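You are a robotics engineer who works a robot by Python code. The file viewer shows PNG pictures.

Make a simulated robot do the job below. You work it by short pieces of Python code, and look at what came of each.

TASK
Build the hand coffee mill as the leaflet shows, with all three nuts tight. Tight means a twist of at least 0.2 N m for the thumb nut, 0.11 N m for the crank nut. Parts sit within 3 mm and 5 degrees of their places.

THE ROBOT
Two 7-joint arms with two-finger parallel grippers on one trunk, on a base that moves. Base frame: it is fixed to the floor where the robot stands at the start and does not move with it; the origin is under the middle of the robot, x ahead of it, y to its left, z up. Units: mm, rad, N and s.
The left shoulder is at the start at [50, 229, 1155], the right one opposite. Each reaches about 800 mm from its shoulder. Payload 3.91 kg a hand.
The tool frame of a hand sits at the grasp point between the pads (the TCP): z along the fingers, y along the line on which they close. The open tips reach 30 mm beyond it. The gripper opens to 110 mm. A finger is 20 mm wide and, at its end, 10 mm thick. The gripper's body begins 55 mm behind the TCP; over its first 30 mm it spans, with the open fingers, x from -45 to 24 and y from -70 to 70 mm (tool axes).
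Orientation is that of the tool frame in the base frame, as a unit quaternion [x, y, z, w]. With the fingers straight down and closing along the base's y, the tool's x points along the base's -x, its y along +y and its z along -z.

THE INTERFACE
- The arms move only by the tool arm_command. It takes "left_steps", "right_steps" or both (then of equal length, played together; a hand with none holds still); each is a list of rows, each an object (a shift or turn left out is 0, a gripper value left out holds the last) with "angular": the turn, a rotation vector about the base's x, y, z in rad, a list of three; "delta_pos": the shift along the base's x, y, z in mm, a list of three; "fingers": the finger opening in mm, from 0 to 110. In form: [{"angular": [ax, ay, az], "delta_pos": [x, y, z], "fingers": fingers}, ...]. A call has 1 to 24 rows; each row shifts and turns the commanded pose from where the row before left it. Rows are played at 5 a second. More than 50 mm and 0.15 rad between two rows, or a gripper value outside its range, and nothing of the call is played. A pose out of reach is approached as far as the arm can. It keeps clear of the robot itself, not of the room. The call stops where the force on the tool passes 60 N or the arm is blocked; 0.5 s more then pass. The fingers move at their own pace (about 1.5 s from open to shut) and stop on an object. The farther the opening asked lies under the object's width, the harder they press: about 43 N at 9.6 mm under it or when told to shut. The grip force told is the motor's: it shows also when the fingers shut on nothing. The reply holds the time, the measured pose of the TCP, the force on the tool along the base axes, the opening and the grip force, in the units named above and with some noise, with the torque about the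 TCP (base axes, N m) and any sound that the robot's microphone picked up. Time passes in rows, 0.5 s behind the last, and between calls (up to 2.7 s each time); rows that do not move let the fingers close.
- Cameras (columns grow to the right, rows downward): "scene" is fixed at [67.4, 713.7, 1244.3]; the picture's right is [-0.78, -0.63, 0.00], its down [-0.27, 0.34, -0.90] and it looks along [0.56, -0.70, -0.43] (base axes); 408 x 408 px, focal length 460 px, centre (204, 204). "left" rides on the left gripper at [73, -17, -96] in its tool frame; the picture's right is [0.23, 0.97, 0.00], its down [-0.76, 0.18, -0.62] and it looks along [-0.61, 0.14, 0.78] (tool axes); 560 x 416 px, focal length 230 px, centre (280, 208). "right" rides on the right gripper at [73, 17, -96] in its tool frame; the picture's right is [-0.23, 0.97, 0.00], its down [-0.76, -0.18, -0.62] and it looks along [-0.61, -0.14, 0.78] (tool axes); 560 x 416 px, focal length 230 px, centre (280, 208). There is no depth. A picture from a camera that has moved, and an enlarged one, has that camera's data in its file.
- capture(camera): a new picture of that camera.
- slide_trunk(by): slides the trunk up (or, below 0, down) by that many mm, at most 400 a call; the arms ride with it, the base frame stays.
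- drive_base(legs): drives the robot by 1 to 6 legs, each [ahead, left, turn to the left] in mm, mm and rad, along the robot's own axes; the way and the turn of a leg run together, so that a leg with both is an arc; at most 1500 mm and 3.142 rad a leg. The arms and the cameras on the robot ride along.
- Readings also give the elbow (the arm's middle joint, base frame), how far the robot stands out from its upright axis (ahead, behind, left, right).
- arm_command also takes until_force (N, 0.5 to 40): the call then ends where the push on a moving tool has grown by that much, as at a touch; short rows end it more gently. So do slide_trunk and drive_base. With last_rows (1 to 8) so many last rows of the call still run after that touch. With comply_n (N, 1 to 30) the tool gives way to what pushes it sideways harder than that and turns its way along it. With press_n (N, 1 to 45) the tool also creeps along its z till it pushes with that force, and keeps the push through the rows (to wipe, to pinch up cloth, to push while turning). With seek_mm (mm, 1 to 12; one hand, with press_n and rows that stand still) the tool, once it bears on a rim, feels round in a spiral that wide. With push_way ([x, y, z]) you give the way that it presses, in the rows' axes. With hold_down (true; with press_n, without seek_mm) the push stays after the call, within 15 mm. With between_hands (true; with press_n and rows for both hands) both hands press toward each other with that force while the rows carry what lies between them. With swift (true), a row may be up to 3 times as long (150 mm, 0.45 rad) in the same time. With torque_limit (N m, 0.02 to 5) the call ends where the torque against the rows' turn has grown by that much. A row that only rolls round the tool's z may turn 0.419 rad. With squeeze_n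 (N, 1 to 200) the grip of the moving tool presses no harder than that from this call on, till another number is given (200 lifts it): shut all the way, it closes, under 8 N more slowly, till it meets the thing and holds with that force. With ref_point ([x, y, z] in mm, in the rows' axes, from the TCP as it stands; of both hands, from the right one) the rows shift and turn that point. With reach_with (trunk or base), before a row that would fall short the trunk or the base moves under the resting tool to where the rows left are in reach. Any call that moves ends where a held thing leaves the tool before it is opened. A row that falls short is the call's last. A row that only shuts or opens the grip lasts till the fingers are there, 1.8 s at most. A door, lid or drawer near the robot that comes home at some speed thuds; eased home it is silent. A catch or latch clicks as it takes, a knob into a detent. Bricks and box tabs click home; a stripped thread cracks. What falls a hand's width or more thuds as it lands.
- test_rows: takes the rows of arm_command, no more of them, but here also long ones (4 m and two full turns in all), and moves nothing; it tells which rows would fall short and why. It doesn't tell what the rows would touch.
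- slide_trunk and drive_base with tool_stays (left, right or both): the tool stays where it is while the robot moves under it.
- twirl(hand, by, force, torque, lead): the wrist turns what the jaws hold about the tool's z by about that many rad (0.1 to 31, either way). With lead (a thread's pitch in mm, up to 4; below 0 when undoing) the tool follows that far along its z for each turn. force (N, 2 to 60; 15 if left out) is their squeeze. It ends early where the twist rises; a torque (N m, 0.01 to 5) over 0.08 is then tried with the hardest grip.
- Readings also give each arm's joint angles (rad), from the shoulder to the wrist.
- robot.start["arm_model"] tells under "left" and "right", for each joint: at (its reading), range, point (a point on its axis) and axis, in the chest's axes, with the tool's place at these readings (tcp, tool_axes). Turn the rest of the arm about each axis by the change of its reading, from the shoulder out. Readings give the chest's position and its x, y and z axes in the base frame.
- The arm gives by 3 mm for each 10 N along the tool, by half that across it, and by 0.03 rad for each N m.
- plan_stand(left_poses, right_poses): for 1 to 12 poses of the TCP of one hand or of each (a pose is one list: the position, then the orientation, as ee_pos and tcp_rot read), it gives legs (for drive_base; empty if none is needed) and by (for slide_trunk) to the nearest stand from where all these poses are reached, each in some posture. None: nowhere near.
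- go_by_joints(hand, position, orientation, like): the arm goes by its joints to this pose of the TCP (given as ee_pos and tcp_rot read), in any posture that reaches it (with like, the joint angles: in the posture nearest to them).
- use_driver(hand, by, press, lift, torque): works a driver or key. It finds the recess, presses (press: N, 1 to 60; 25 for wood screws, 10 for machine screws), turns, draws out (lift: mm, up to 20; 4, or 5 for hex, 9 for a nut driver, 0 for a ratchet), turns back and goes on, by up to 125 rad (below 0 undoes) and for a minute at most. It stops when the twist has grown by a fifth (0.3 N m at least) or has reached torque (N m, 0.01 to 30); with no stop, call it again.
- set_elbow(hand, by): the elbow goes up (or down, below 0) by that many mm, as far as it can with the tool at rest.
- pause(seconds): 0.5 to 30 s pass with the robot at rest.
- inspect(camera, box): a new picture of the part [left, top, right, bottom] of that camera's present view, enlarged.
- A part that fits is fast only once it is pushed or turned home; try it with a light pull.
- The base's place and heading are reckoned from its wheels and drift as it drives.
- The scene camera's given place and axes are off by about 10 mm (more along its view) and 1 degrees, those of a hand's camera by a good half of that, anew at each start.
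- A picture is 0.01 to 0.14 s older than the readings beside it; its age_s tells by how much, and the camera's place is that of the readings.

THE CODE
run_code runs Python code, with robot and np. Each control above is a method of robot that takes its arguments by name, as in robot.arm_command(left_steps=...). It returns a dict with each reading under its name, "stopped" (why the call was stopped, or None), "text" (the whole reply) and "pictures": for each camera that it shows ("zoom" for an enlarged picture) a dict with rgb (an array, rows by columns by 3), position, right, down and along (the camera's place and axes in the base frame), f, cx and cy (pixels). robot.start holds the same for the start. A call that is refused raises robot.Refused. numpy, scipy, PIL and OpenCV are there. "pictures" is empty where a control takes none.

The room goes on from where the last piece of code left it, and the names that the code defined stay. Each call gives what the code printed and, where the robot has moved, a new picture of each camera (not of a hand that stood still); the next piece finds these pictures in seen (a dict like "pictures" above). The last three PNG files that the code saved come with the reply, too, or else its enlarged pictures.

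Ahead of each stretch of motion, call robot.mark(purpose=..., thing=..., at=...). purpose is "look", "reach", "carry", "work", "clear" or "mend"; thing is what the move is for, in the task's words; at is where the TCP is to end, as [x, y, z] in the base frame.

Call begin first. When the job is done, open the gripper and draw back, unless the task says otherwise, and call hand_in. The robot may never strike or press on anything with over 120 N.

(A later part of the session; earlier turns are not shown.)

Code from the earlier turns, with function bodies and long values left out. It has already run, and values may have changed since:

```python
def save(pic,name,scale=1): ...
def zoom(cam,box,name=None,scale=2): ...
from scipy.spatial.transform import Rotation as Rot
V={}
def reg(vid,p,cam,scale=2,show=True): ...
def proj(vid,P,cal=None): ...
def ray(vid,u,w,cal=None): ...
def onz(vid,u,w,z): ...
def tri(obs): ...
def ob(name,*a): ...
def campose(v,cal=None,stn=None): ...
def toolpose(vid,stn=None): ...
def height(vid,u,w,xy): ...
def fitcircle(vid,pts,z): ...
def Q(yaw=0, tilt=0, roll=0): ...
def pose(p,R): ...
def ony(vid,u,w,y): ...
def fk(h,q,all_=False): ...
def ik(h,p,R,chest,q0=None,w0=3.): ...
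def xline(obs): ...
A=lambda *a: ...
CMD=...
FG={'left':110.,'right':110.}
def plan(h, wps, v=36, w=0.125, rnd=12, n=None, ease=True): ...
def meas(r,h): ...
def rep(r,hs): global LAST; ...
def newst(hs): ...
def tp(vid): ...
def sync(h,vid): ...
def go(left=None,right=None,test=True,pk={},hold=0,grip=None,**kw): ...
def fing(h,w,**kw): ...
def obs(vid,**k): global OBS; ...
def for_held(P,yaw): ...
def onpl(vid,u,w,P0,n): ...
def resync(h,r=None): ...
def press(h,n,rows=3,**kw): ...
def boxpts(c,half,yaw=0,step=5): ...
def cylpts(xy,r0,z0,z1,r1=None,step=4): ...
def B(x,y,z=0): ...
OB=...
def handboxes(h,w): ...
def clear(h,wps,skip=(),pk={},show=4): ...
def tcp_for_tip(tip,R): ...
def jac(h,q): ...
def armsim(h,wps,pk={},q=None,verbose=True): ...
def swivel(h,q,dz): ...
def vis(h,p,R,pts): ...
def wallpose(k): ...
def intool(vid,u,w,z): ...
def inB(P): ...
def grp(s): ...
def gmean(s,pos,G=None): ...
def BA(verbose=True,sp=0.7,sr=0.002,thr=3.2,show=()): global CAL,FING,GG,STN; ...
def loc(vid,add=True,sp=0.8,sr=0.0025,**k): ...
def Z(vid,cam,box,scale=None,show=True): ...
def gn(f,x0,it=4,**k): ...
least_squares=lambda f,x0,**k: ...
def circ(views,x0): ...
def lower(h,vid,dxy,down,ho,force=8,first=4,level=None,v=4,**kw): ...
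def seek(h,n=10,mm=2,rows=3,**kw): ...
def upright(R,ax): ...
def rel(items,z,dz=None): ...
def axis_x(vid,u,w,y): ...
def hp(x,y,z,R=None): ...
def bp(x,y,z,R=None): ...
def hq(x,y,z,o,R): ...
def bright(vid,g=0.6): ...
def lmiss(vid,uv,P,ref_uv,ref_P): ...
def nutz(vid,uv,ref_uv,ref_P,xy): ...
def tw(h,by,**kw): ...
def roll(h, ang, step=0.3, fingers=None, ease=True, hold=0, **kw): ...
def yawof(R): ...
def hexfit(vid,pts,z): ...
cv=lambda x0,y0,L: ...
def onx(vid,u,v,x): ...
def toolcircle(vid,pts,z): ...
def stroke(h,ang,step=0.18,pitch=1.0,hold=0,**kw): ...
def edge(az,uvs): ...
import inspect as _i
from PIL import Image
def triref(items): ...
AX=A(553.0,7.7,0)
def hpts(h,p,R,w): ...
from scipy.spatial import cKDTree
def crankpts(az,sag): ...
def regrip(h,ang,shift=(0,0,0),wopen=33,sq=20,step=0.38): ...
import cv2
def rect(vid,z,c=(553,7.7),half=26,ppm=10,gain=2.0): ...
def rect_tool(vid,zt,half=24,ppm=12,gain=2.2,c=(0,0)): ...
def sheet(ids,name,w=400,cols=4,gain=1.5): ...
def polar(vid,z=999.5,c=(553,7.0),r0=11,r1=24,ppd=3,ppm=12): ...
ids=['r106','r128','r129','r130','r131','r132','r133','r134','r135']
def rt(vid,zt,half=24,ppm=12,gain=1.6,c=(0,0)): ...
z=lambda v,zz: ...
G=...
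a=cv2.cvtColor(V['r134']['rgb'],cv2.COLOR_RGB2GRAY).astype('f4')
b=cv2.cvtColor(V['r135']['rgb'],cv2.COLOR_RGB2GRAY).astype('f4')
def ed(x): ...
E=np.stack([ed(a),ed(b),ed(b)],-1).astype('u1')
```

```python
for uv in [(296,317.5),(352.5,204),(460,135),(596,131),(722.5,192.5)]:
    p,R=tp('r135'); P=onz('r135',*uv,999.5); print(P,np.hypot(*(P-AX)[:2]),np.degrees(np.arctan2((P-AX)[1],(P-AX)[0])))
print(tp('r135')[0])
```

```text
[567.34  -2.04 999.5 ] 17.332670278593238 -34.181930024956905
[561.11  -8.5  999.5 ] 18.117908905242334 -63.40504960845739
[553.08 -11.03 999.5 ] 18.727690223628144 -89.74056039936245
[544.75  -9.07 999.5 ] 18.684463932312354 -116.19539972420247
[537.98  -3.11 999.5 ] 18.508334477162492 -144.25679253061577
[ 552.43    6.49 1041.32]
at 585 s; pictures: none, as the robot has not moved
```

```python
from scipy.ndimage import map_coordinates
from scipy.optimize import minimize
def wheelfit(vid,zt=999.5,span=62,show=None,full=False):
    v=V[vid]; g=np.log(v['rgb'].astype('f4')+12); sc=v['f']/230
    sg=max(0.8,0.25*sc); g=cv2.GaussianBlur(g,(0,0),sg)
    Gx=cv2.Sobel(g,cv2.CV_32F,1,0); Gy=cv2.Sobel(g,cv2.CV_32F,0,1)
    p,R=tp(vid); c,_=campose(v); ca=np.degrees(np.arctan2(*(c-p)[[1,0]]))
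    def outline(cx,cy,ph,z,sp,R1=17.55,R2=16.35):
        a=np.radians(ph+15*np.arange(25)); rr=np.where(np.arange(25)%2==0,R1,R2); Vv=np.stack([rr*np.cos(a),rr*np.sin(a)],1)
        t=np.linspace(0.1,0.9,5)[None,:,None]; P=(Vv[:-1,None]*(1-t)+Vv[1:,None]*t).reshape(-1,2); D=np.repeat(Vv[1:]-Vv[:-1],5,0)
        an=(np.degrees(np.arctan2(P[:,1],P[:,0]))-ca+180)%360-180; k=np.abs(an)<sp
        P3=np.c_[P[k]+[cx,cy],np.full(k.sum(),z)]; return P3,np.c_[D[k],np.zeros(k.sum())]
    def score(x):
        s=[]
        for z,sp in ((zt,span),(zt-x[3],span-12)):
            P,D=outline(x[0],x[1],x[2],z,sp); uv=proj(vid,P)/v['s']; d=proj(vid,P+D*0.05)/v['s']-uv; d/=np.linalg.norm(d,axis=1)[:,None]
            e=0
            for ch in range(3):
                gx=map_coordinates(Gx[...,ch],[uv[:,1],uv[:,0]],order=1); gy=map_coordinates(Gy[...,ch],[uv[:,1],uv[:,0]],order=1)
                e=e+(gx*d[:,1]-gy*d[:,0])**2
            s.append(np.sqrt(np.sqrt(e)))
        return -np.mean(np.concatenate(s))
    res=[]
    for ph in np.arange(0,30,3.):
        best=min(((score([p[0]+dx,p[1]+dy,ph,9.5]),dx,dy) for dx in np.arange(-2,2.1,0.5) for dy in np.arange(-2,2.1,0.5)))
        x0=np.array([p[0]+best[1],p[1]+best[2],ph,9.5])
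        o=minimize(score,x0,method='Nelder-Mead',options=dict(initial_simplex=np.vstack([x0,x0+np.diag([.3,.3,1.5,.5])]),maxfev=120)); res.append((o.fun,o.x))
    res.sort(key=lambda t:t[0]); x=res[0][1]
    print(vid,'yaw %.1f'%yawof(R),'phase %.1f'%(x[2]%30),'c',x[:2]-p[:2],'h %.1f'%x[3],'score %.3f'%res[0][0],'alts',[(round(f,3),round(y[2]%30,1)) for f,y in res[1:] if abs((y[2]-x[2]+15)%30-15)>4][:1])
    im=np.clip(255*(v['rgb']/255.)**(1/1.9),0,255).astype('u1'); im=cv2.resize(im,None,fx=2,fy=2,interpolation=cv2.INTER_CUBIC)
    for z in (zt,zt-x[3]):
        a=np.radians(x[2]+30*np.arange(12)); P=np.c_[x[0]+17.55*np.cos(a),x[1]+17.55*np.sin(a),np.full(12,z)]
        for u in proj(vid,P)/v['s']*2: cv2.circle(im,(int(u[0]+.5),int(u[1]+.5)),2,(255,0,0),-1)
    u0=proj(vid,[x[0],x[1],zt])/v['s']*2; hw=int(sc*2*230*22/160)
    im=np.pad(im,((400,400),(400,400),(0,0))); u0=(u0+400).astype(int)
    cr=cv2.resize(im[u0[1]-int(hw*1.1):u0[1]+int(hw*0.3),u0[0]-hw:u0[0]+hw],(460,322),interpolation=cv2.INTER_CUBIC); cv2.putText(cr,vid,(5,20),0,0.7,(255,255,0),2)
    return x,cr
out=[wheelfit(v) for v in ['r104','r120','r121','r124','r128','r129','r130','r131','r132','r133','r134','r135']]
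Image.fromarray(np.vstack([np.hstack([o[1] for o in out[i:i+3]]) for i in range(0,12,3)])).save('/tmp/wf.png')
```

```text
r104 yaw -85.0 phase 21.7 c [-0.22 -0.75] h 9.9 score -1.097 alts [(np.float64(-0.651), np.float64(10.0))]
r120 yaw -90.1 phase 22.1 c [ 1.25 -0.83] h 10.3 score -0.863 alts [(np.float64(-0.649), np.float64(16.6))]
r121 yaw -90.2 phase 22.0 c [-0.25 -0.01] h 10.3 score -0.853 alts [(np.float64(-0.588), np.float64(10.6))]
r124 yaw 99.8 phase 10.2 c [0.4  0.23] h 10.3 score -0.933 alts [(np.float64(-0.704), np.float64(28.6))]
r128 yaw 94.0 phase 4.8 c [0.32 1.71] h 10.7 score -0.937 alts []
r129 yaw 94.2 phase 4.1 c [0.43 0.32] h 10.3 score -1.020 alts [(np.float64(-0.716), np.float64(13.9))]
r130 yaw 94.4 phase 3.1 c [0.62 0.56] h 10.4 score -0.997 alts [(np.float64(-0.671), np.float64(13.7))]
r131 yaw 94.5 phase 29.9 c [0.15 1.02] h 10.3 score -0.953 alts [(np.float64(-0.624), np.float64(11.4))]
r132 yaw -113.6 phase 28.1 c [-0.09  0.59] h 10.3 score -1.167 alts [(np.float64(-0.903), np.float64(8.4))]
r133 yaw -163.8 phase 19.9 c [0.19 0.47] h 9.9 score -1.083 alts [(np.float64(-0.793), np.float64(3.3))]
r134 yaw 157.0 phase 11.0 c [0.25 0.5 ] h 10.1 score -0.769 alts [(np.float64(-0.561), np.float64(19.3))]
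r135 yaw 88.2 phase 2.1 c [ 0.28 -0.12] h 10.3 score -0.864 alts [(np.float64(-0.645), np.float64(8.0))]
at 585 s; pictures: wf.png
```

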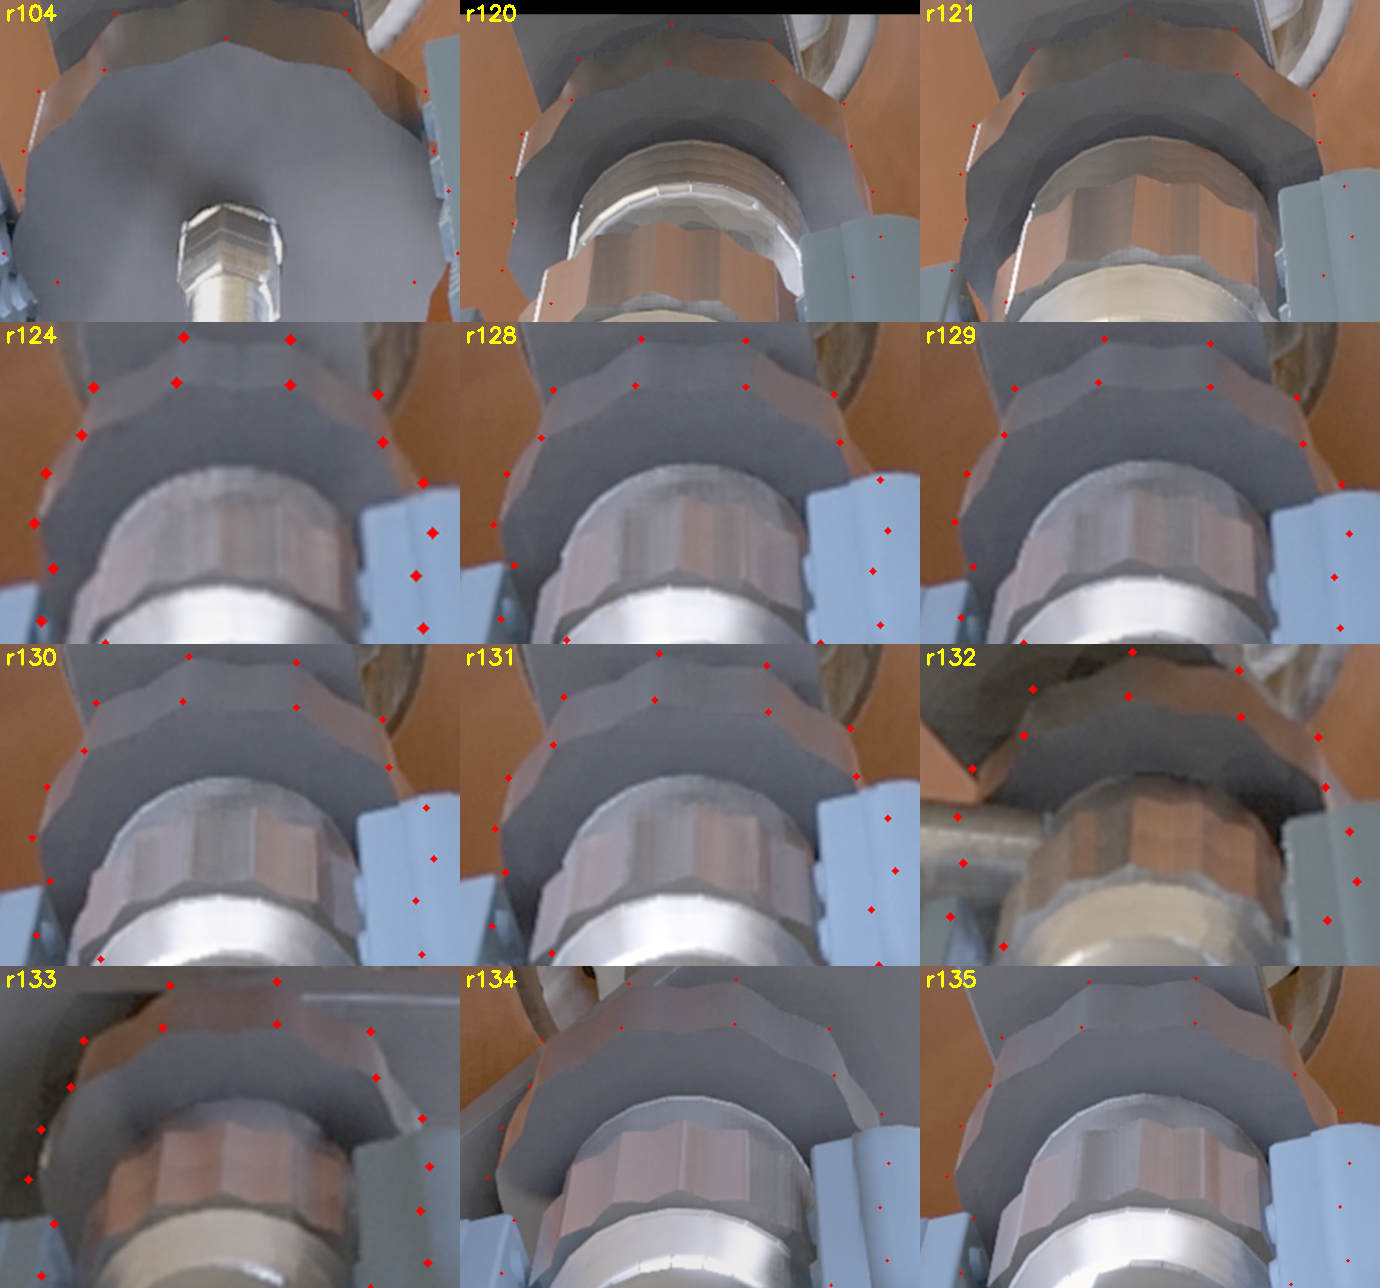

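```python
import linecache
ks=[k for k in linecache.cache if not k.startswith('/')]
def rectw(vid,z,c=None,half=26,ppm=10,gain=1.8,lab=True):
    v=V[vid]; c=AX[:2] if c is None else c
    n=int(2*half*ppm); g=(np.arange(n)-n/2)/ppm; X,Y=np.meshgrid(g,g)
    P=np.stack([c[0]-Y,c[1]-X,np.full_like(X,z)],-1).reshape(-1,3); uv=proj(vid,P)/v['s']
    im=cv2.remap(v['rgb'],uv[:,0].reshape(n,n).astype('f4'),uv[:,1].reshape(n,n).astype('f4'),cv2.INTER_CUBIC)
    im=np.clip(255*(im/255.)**(1/gain),0,255).astype('u1').copy()
    if lab: cv2.putText(im,vid,(5,20),0,0.7,(255,255,0),2)
    return im
print(OB['cone'].min(0),OB['cone'].max(0),OB['ringburr'].min(0),OB['ringburr'].max(0))
zc=OB['cone'][:,2].max()-6
ids=['r122','r132','r133','r134','r135','r131']
Image.fromarray(np.vstack([np.hstack([rectw(v,zc,ppm=9) for v in ids[i:i+3]]) for i in (0,3)])).save('/tmp/cone.png')
sheet(['r%d'%i for i in range(40,76) if 'r%d'%i in V],'/tmp/shC.png',w=240,cols=6)
```

```text
[536.93  -8.27 912.  ] [568.8   23.67 942.  ] [523.07 -22.28 900.  ] [583.    37.68 930.  ]
at 585 s; pictures: cone.png, shC.png
```

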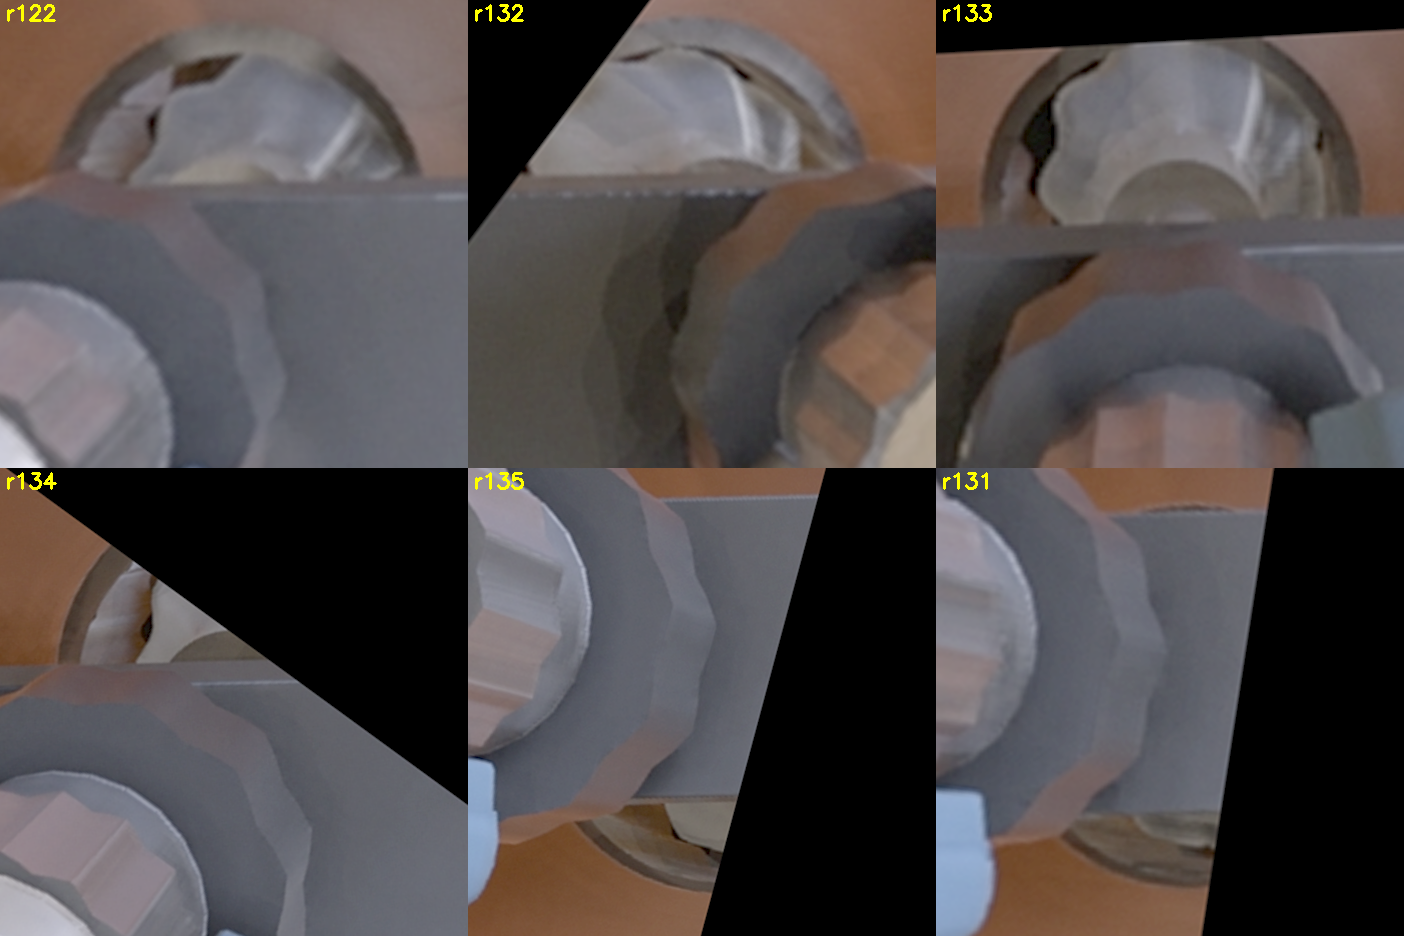

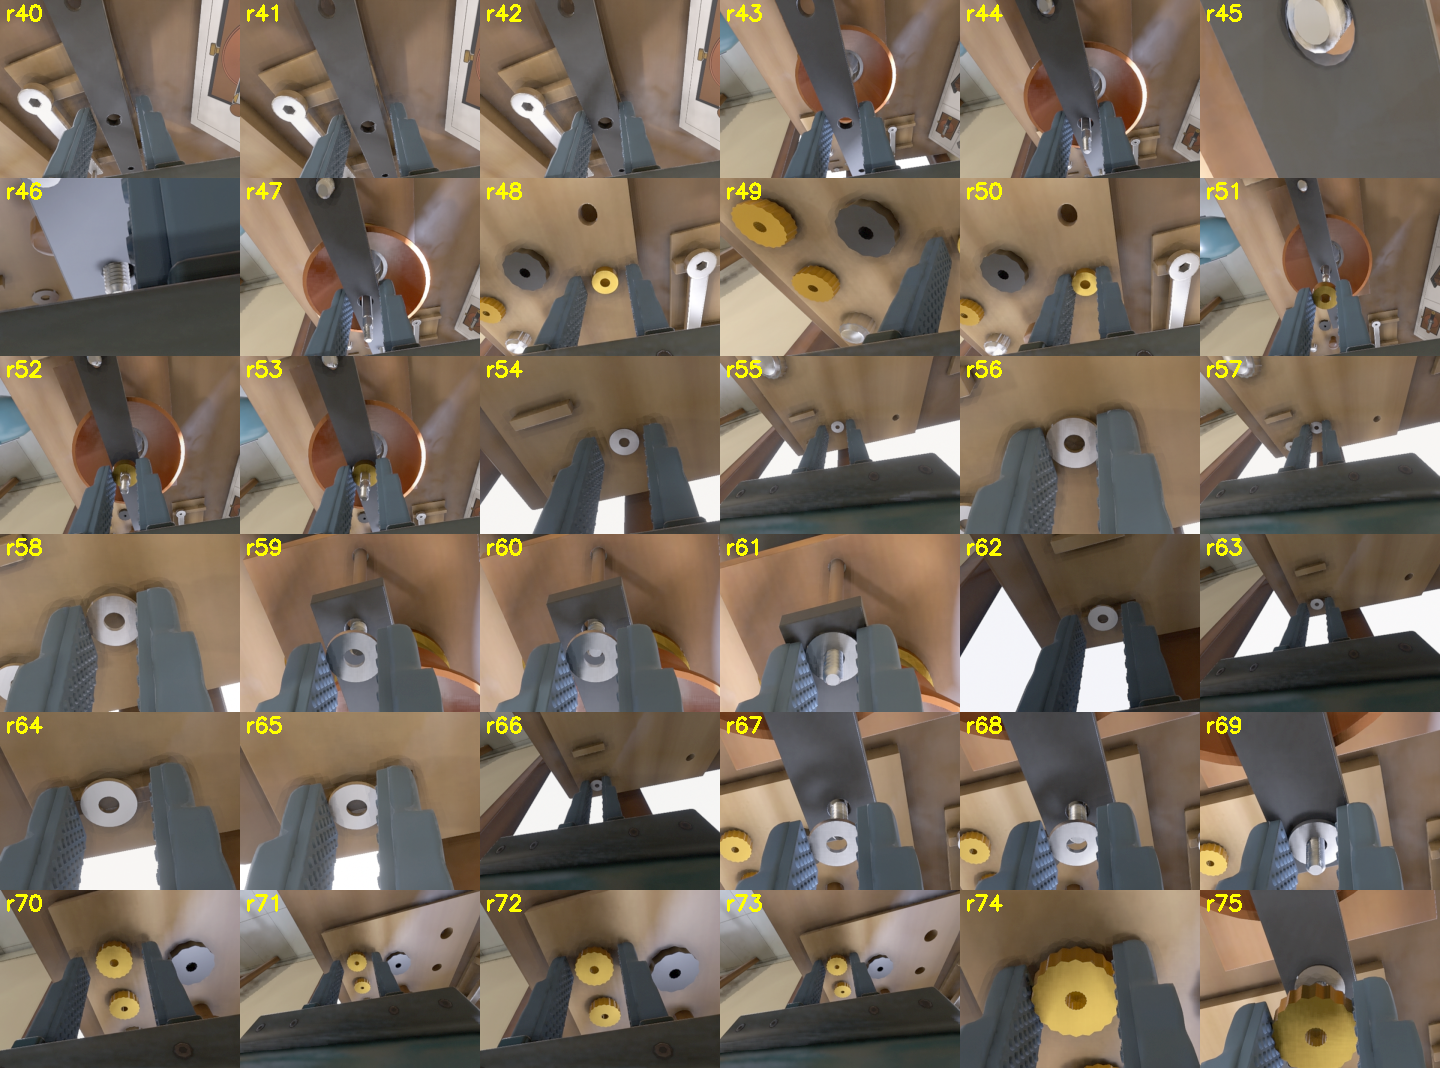

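```python
sheet(['r%d'%i for i in range(10,40) if 'r%d'%i in V],'/tmp/shC.png',w=240,cols=6)
print([k for k in V if not k[1:].isdigit()])
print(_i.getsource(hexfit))
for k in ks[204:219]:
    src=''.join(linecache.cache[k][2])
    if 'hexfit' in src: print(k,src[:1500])
```

```text
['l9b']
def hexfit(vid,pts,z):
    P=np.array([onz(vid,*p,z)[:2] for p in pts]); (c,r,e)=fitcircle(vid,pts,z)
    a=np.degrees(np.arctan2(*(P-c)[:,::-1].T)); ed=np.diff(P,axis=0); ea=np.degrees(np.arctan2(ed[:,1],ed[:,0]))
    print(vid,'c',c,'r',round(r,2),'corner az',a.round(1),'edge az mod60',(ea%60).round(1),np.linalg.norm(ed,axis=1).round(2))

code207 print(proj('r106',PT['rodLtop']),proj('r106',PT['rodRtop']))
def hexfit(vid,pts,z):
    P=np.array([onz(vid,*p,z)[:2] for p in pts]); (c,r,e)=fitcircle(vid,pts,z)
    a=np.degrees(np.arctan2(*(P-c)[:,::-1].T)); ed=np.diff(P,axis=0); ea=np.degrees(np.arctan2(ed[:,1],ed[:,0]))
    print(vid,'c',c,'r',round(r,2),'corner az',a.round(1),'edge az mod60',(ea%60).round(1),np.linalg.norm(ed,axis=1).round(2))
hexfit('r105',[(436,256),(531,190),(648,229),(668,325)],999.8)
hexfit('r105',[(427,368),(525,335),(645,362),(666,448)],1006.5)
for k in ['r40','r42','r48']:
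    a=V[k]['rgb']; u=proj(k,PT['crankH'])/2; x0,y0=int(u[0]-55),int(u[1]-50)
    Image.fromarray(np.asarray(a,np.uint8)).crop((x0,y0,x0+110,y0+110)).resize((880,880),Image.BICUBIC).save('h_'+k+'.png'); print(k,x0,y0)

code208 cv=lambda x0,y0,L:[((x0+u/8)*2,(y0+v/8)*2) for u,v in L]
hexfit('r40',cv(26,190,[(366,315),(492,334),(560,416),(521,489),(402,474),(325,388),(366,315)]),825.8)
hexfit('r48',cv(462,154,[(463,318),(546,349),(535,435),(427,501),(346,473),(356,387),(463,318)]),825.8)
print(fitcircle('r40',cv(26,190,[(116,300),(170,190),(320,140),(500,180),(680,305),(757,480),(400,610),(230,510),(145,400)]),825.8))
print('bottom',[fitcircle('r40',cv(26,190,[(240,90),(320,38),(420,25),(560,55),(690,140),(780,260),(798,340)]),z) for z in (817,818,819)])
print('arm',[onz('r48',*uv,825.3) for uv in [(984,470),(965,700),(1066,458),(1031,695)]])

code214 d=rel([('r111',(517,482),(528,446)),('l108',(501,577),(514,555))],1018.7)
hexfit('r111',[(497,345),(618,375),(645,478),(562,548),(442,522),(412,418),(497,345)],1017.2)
at 585 s; pictures: shC.png
```

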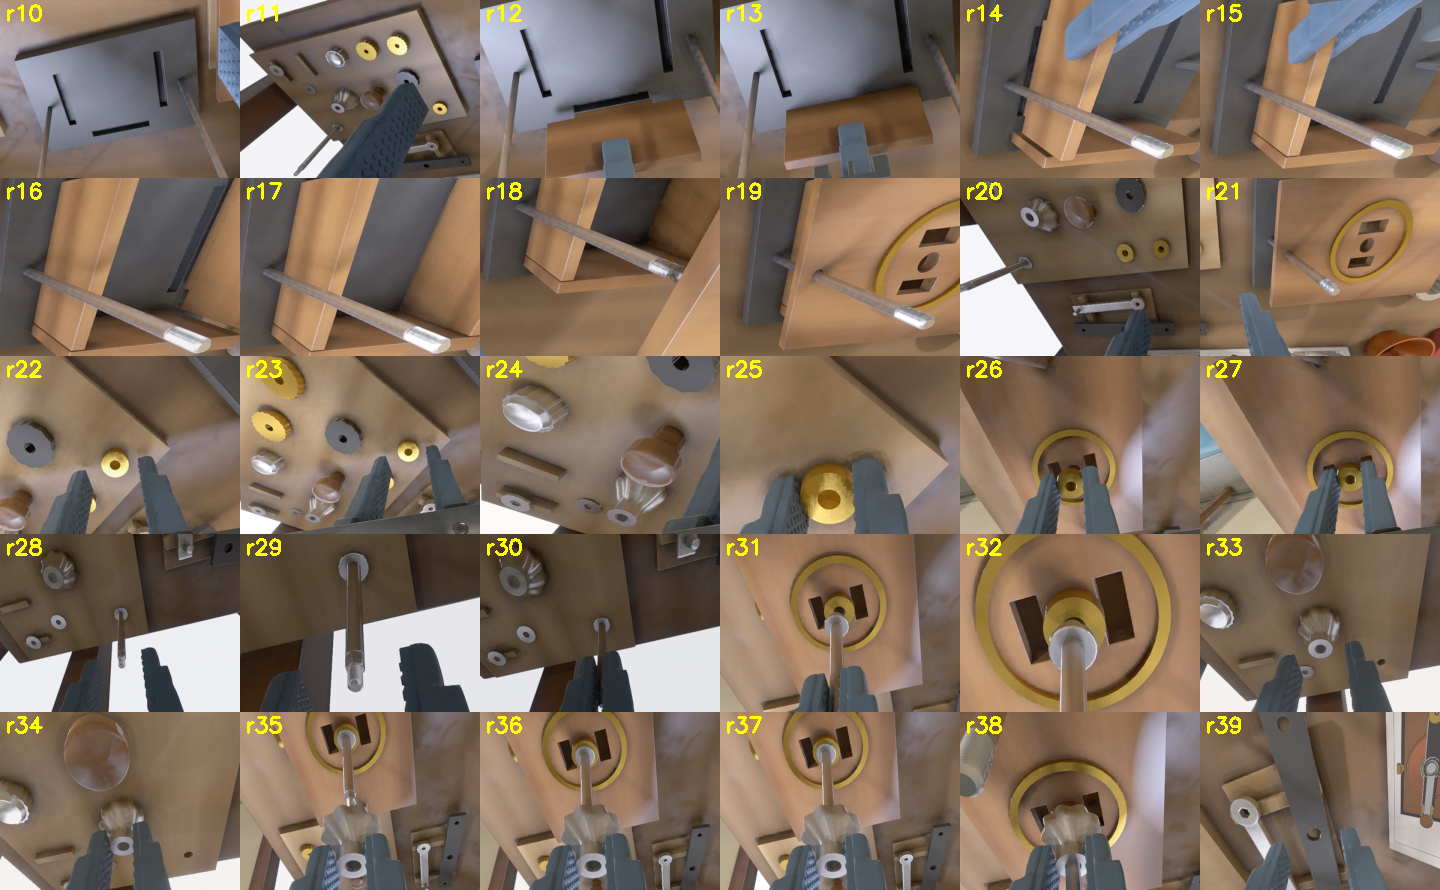

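```python
def withgrid(vid,z,half=24,ppm=12,gain=1.5,c=None):
    im=rectw(vid,z,c=c,half=half,ppm=ppm,gain=gain); n=im.shape[0]
    for a in range(0,360,10):
        s,co=np.sin(np.radians(a)),np.cos(np.radians(a)); r0,r1=(20.5 if a%30 else 19.5)*ppm,22*ppm
        cv2.line(im,(int(n/2-r0*s),int(n/2-r0*co)),(int(n/2-r1*s),int(n/2-r1*co)),(255,0,0),1)
    cv2.circle(im,(n//2,n//2),3,(0,255,0),-1); return im
ids=['r38','r122','r132','r133']
Image.fromarray(np.vstack([np.hstack([withgrid(v,914) for v in ids[i:i+2]]) for i in (0,2)])).save('/tmp/cone.png')
```

```text
at 585 s; pictures: cone.png
```

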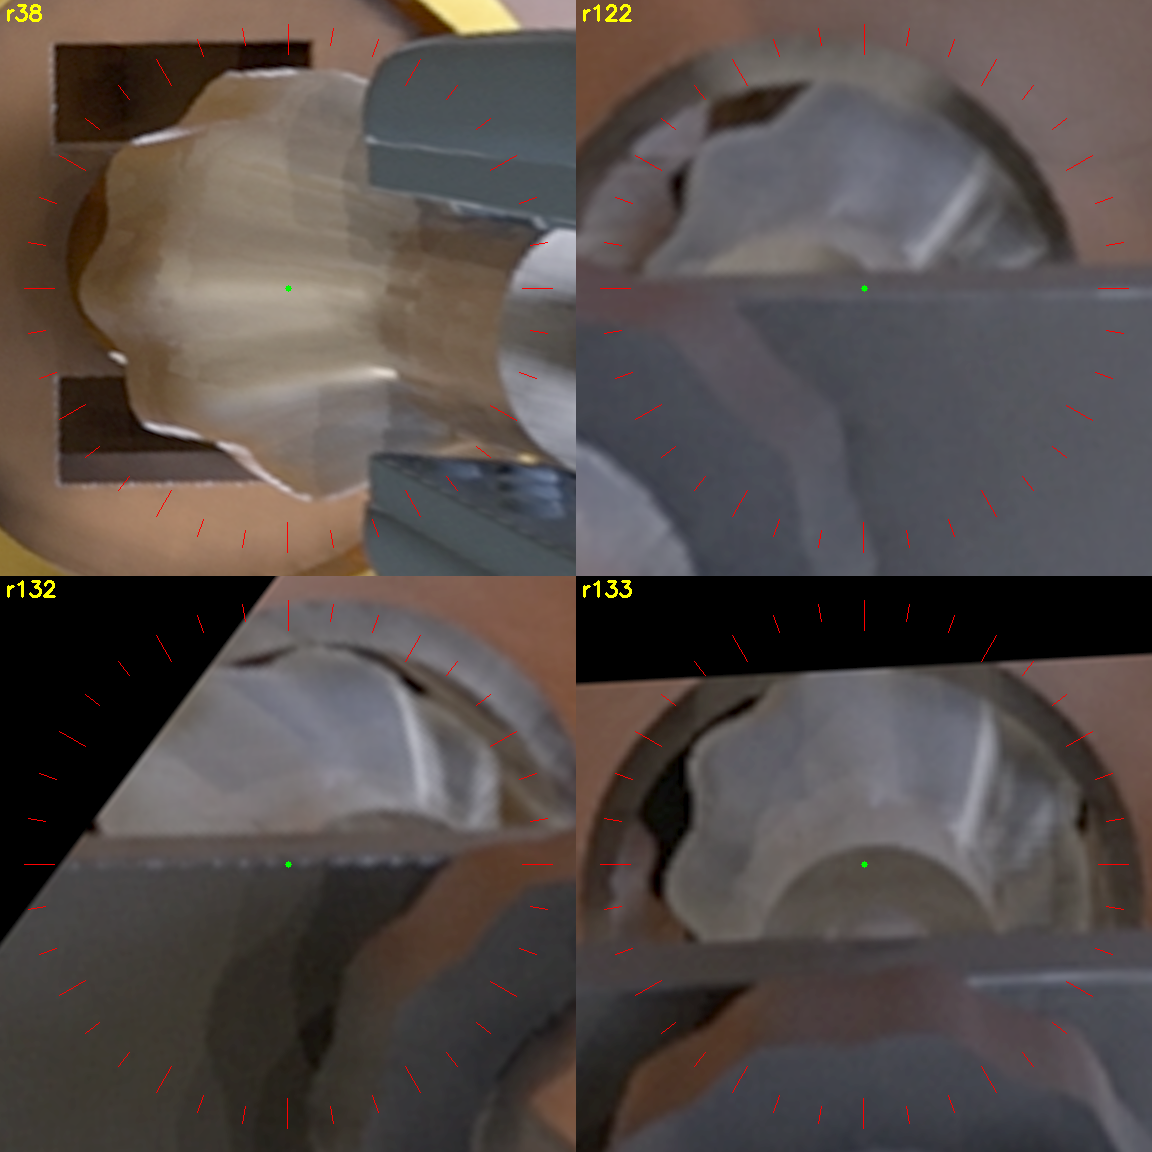

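```python
def recth(vid,zt,half=16,ppm=14,gain=1.3,c=(0,0)):
    v=V[vid]; p,R=tp(vid); n=int(2*half*ppm); g=(np.arange(n)-n/2)/ppm; X,Y=np.meshgrid(g,g)
    P=R.apply(np.stack([c[0]-Y,c[1]+X,np.full_like(X,zt)],-1).reshape(-1,3))+p; uv=proj(vid,P)/v['s']
    im=cv2.remap(v['rgb'],uv[:,0].reshape(n,n).astype('f4'),uv[:,1].reshape(n,n).astype('f4'),cv2.INTER_CUBIC)
    im=np.clip(255*(im/255.)**(1/gain),0,255).astype('u1').copy(); cv2.putText(im,vid,(5,20),0,0.7,(255,255,0),2)
    for a in range(0,360,10):
        s,co=np.sin(np.radians(a)),np.cos(np.radians(a)); r0,r1=(15 if a%30 else 14.3)*ppm,16*ppm
        cv2.line(im,(int(n/2-r0*s),int(n/2-r0*co)),(int(n/2-r1*s),int(n/2-r1*co)),(255,0,0),1)
    return im
ids=['r124','r128','r129','r130','r131','r132','r133','r134','r135']; zz=[19.1,20,22.5,21,20,21.8,22,22,22]
Image.fromarray(np.vstack([np.hstack([recth(v,z_) for v,z_ in zip(ids[i:i+3],zz[i:i+3])]) for i in (0,3,6)])).save('/tmp/nutl.png')
im=np.clip(255*(V['r118']['rgb']/255.)**(1/1.2),0,255).astype('u1'); Image.fromarray(im[60:260,170:370]).resize((800,800),Image.LANCZOS).save('/tmp/nut118.png')
```

```text
at 585 s; pictures: nutl.png, nut118.png
```

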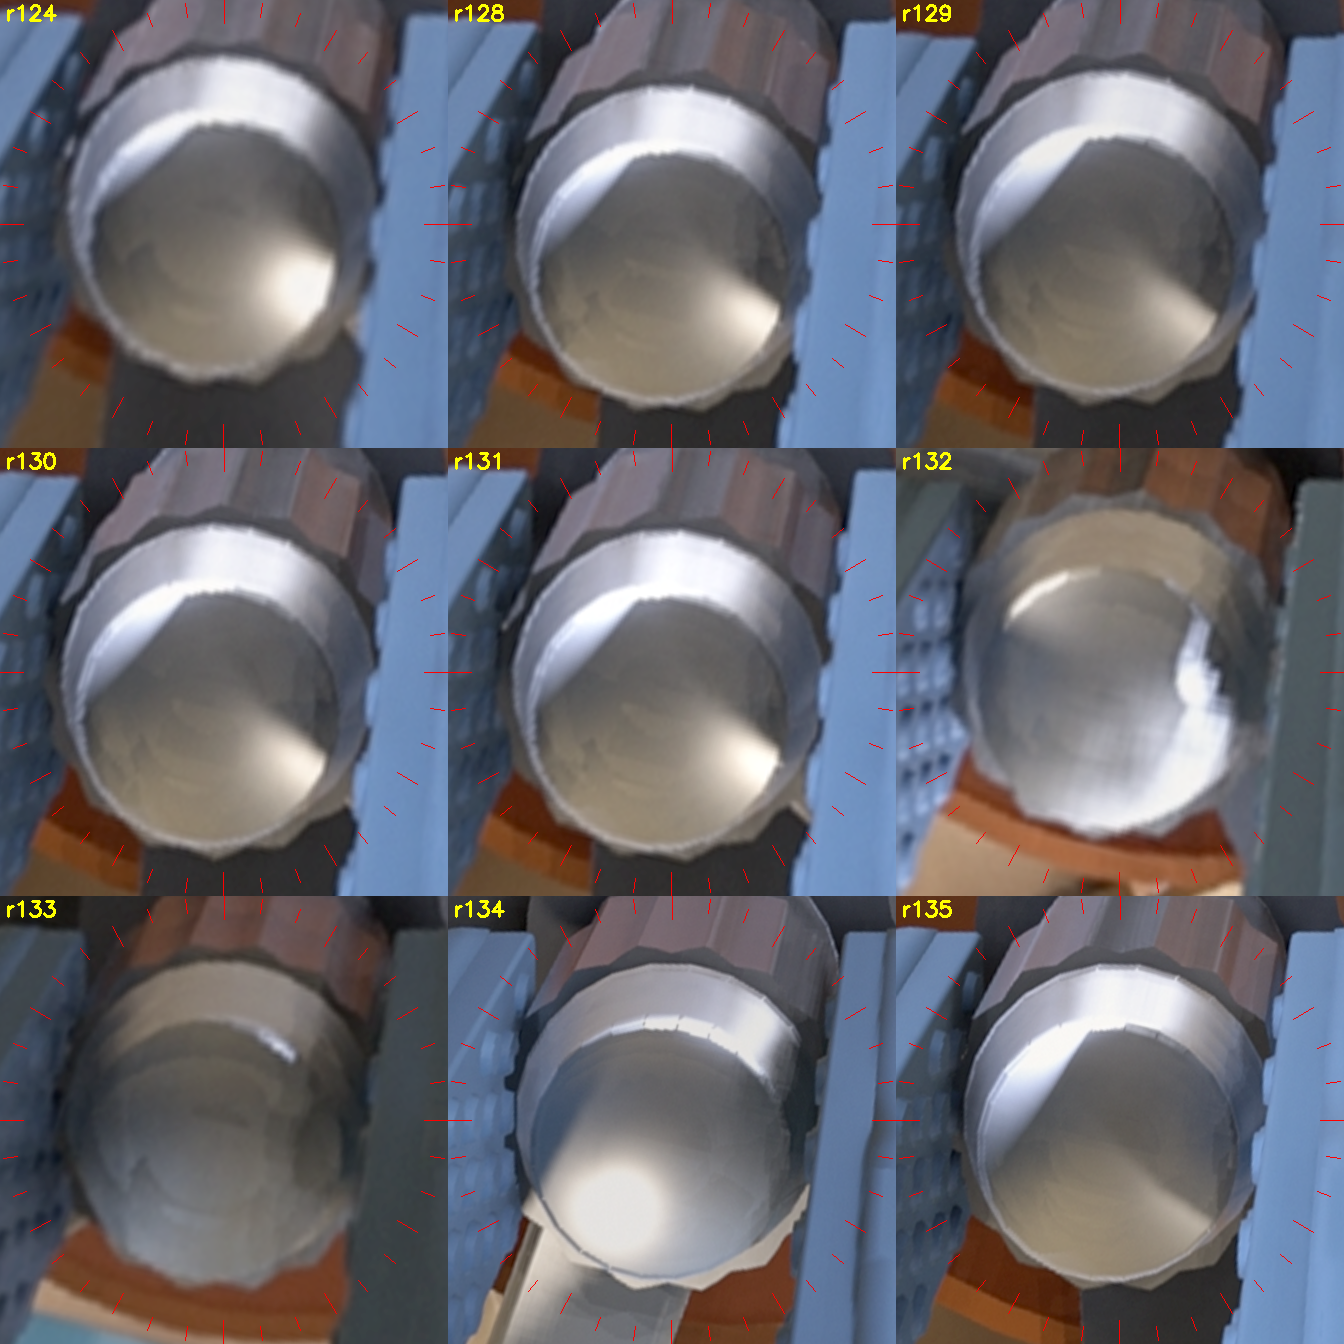

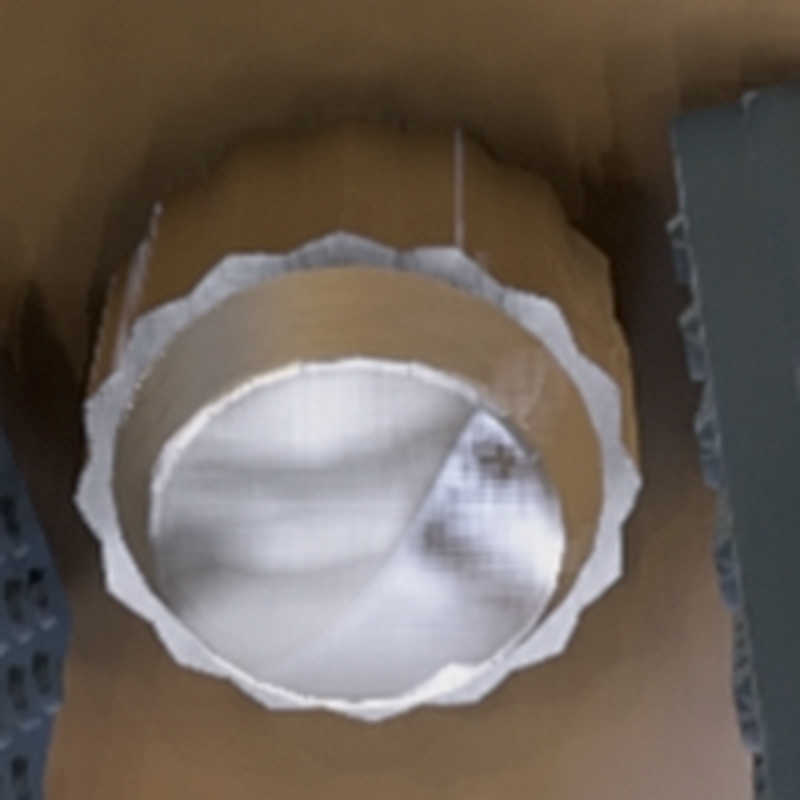

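```python
pR=A(552.8,6.5,1041.3)
def wheelpose(al,tilt,zc=997.0,zt=22): 
    R=Q(al-180,tilt); return A(552.8,7.0,zc)-R.apply([0,0,zt]),R
OB['crank']=crankpts(291,0)
c0,R0=CMD['left']
for al,tilt in [(135,66),(135,70),(135,75),(128,72),(140,72)]:
    p,R=wheelpose(al,tilt); L=cKDTree(hpts('left',p,R,46)); L2=cKDTree(hpts('left',p,R,34))
    print(al,tilt,p,'right',[(y,round(L2.query(hpts('right',pR,Q(y,0),22.5))[0].min(),1)) for y in (-114,-130,-145)],
          {n:round(min(L.query(OB[n])[0].min(),L2.query(OB[n])[0].min()),1) for n in ('crank','bridge','nutL','hopper','rodL','top')})
    back=c0-R0.apply([0,0,42])
    rows=plan('left',[(back,R0,40),(p-R.apply([0,0,40]),R,46),(p,R,46)],v=[20,25,14])[0]
    print(len(rows),robot.test_rows(left_steps=rows)['text'])
```

```text
135 66 [ 538.59   21.21 1005.95] right [(-114, np.float64(3.5)), (-130, np.float64(5.8)), (-145, np.float64(4.7))] {'crank': np.float64(5.4), 'bridge': np.float64(5.0), 'nutL': np.float64(11.3), 'hopper': np.float64(21.6), 'rodL': np.float64(16.9), 'top': np.float64(58.2)}
10 every row is in reach
135 70 [ 538.18   21.62 1004.52] right [(-114, np.float64(3.9)), (-130, np.float64(6.3)), (-145, np.float64(5.6))] {'crank': np.float64(5.9), 'bridge': np.float64(5.3), 'nutL': np.float64(8.2), 'hopper': np.float64(21.7), 'rodL': np.float64(13.9), 'top': np.float64(48.5)}
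10 left hand would fall short: row 7, 9 (row 7: joint 5 at its end (1 is at the shoulder); short by 16.0 mm and 0.035 rad; another posture of the arm reaches the last pose; with reach_with the robot looks for a place from which the rows are in reach)
135 75 [ 537.77   22.03 1002.69] right [(-114, np.float64(2.5)), (-130, np.float64(6.4)), (-145, np.float64(6.0))] {'crank': np.float64(5.8), 'bridge': np.float64(5.5), 'nutL': np.float64(3.8), 'hopper': np.float64(20.3), 'rodL': np.float64(11.2), 'top': np.float64(36.6)}
11 left hand would fall short: row 7, 8, 10 (row 7: joint 5 at its end (1 is at the shoulder); short by 16.0 mm and 0.105 rad; another posture of the arm reaches the last pose; with reach_with the robot looks for a place from which the rows are in reach)
128 72 [ 539.92   23.49 1003.8 ] right [(-114, np.float64(2.2)), (-130, np.float64(5.6)), (-145, np.float64(7.6))] {'crank': np.float64(7.7), 'bridge': np.float64(5.8), 'nutL': np.float64(6.9), 'hopper': np.float64(21.2), 'rodL': np.float64(7.2), 'top': np.float64(41.2)}
11 left hand would fall short: row 7, 8, 11 (row 7: joint 5 at its end (1 is at the shoulder); short by 16.0 mm and 0.105 rad; another posture of the arm reaches the last pose; with reach_with the robot looks for a place from which the rows are in reach)
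140 72 [ 536.77   20.45 1003.8 ] right [(-114, np.float64(5.0)), (-130, np.float64(7.3)), (-145, np.float64(5.7))] {'crank': np.float64(4.6), 'bridge': np.float64(5.1), 'nutL': np.float64(7.8), 'hopper': np.float64(21.1), 'rodL': np.float64(16.8), 'top': np.float64(48.1)}
11 every row is in reach
at 585 s; pictures: scene
```

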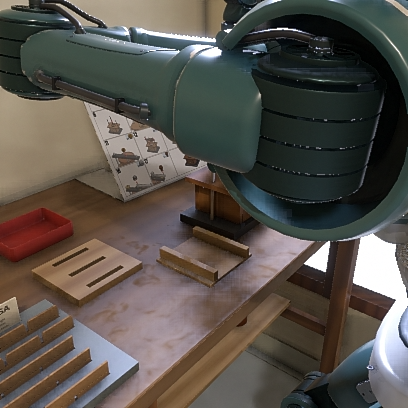

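```python
p,R=wheelpose(138,67); c0,R0=CMD['left']; back=c0-R0.apply([0,0,45])
armsim('left',[(back,R0,40),(p-R.apply([0,0,40]),R,46),(p,R,46)],pk=dict(v=[20,25,14]))
lrows,lend=plan('left',[(back,R0,46)],v=14)
tot=np.radians(-113.7+271.8); a0=np.radians(6.3)
n=13; w=np.ones(n); w[[0,-1]]=0.3; w[[1,-2]]=0.7; w=w/w.sum()*(tot-a0)
z0={'delta_pos':[0,0,0]}
rr=[{'angular':[0,0,float(a0/2)]}]*2+[z0]*(len(lrows))+[{'angular':[0,0,float(a)]} for a in w]
ll=[z0]*2+lrows; ll=ll+[z0]*(len(rr)-len(ll))
print(len(rr),w.max(),robot.test_rows(left_steps=ll,right_steps=rr)['text'])
robot.mark(purpose='mend',thing='crank',at=[552.8,6.5,1041])
r=robot.arm_command(left_steps=ll,right_steps=rr)
CMD['left']=[lend[0],lend[1]]; FG['left']=46.; CMD['right'][1]=Rot.from_euler('z',tot)*CMD['right'][1]; newst(['left','right']); rep(r,['left','right']); print(yawof(meas(r,'right')[1]))
Z('r136','right',[170,100,450,310],show=False); Z('r137','right',[230,80,330,155],show=False); Z('l132','left',[200,120,360,240]); Z('r138','right',[200,110,420,275])
Image.fromarray(np.hstack([withgrid(v,914) for v in ['r132','r136']])).save('/tmp/cone.png')
x,cr=wheelfit('r138')
```

```text
left q end [ 1.56  0.03 -1.81  2.05 -2.9   1.24 -1.47] elbow end [ 520.21  409.85 1145.83] min y [ 520.21  409.85 1145.83] joint margin [ 1.28  0.43  0.76  0.17 -0.04  0.54  1.43]
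20 0.2408554367752175 every row is in reach
left p [ 448.8  100.3 1040.7] dp [-1.02  0.59  1.14] dR [-4.74  5.52  0.44] F [-0.6, -0.3, 0.0] M [0.0, -0.02, 0.0] w 46.4 g 0.1 
   q [ 1.7   0.13 -1.57  2.37 -2.27  1.47 -1.54] el [515.3, 435.7, 1195.5]
right p [ 551.9    5.5 1040.9] dp [-1.   -0.75  0.27] dR [2.29 0.48 0.15] F [-0.1, -0.1, -0.3] M [0.01, 0.06, -0.01] w 22.5 g 33.5 
   q [ 1.68  0.86 -1.44  2.04 -1.41  1.73  0.04] el [423.4, -262.2, 1180.3]
t 589.4 stopped None chest [158.6, 190.6, 1155.2] ["left joints allow a turn about the tool's z of: [2.094, -5.236]", "right joints allow a turn about the tool's z of: [2.967, -2.967]"]
-114.08218951382409
r138 yaw -114.1 phase 8.9 c [-0.5   0.21] h 10.4 score -1.128 alts [(np.float64(-1.018), np.float64(13.3))]
at 589 s; pictures: scene, right, left, l132.png, r138.png, cone.png
```

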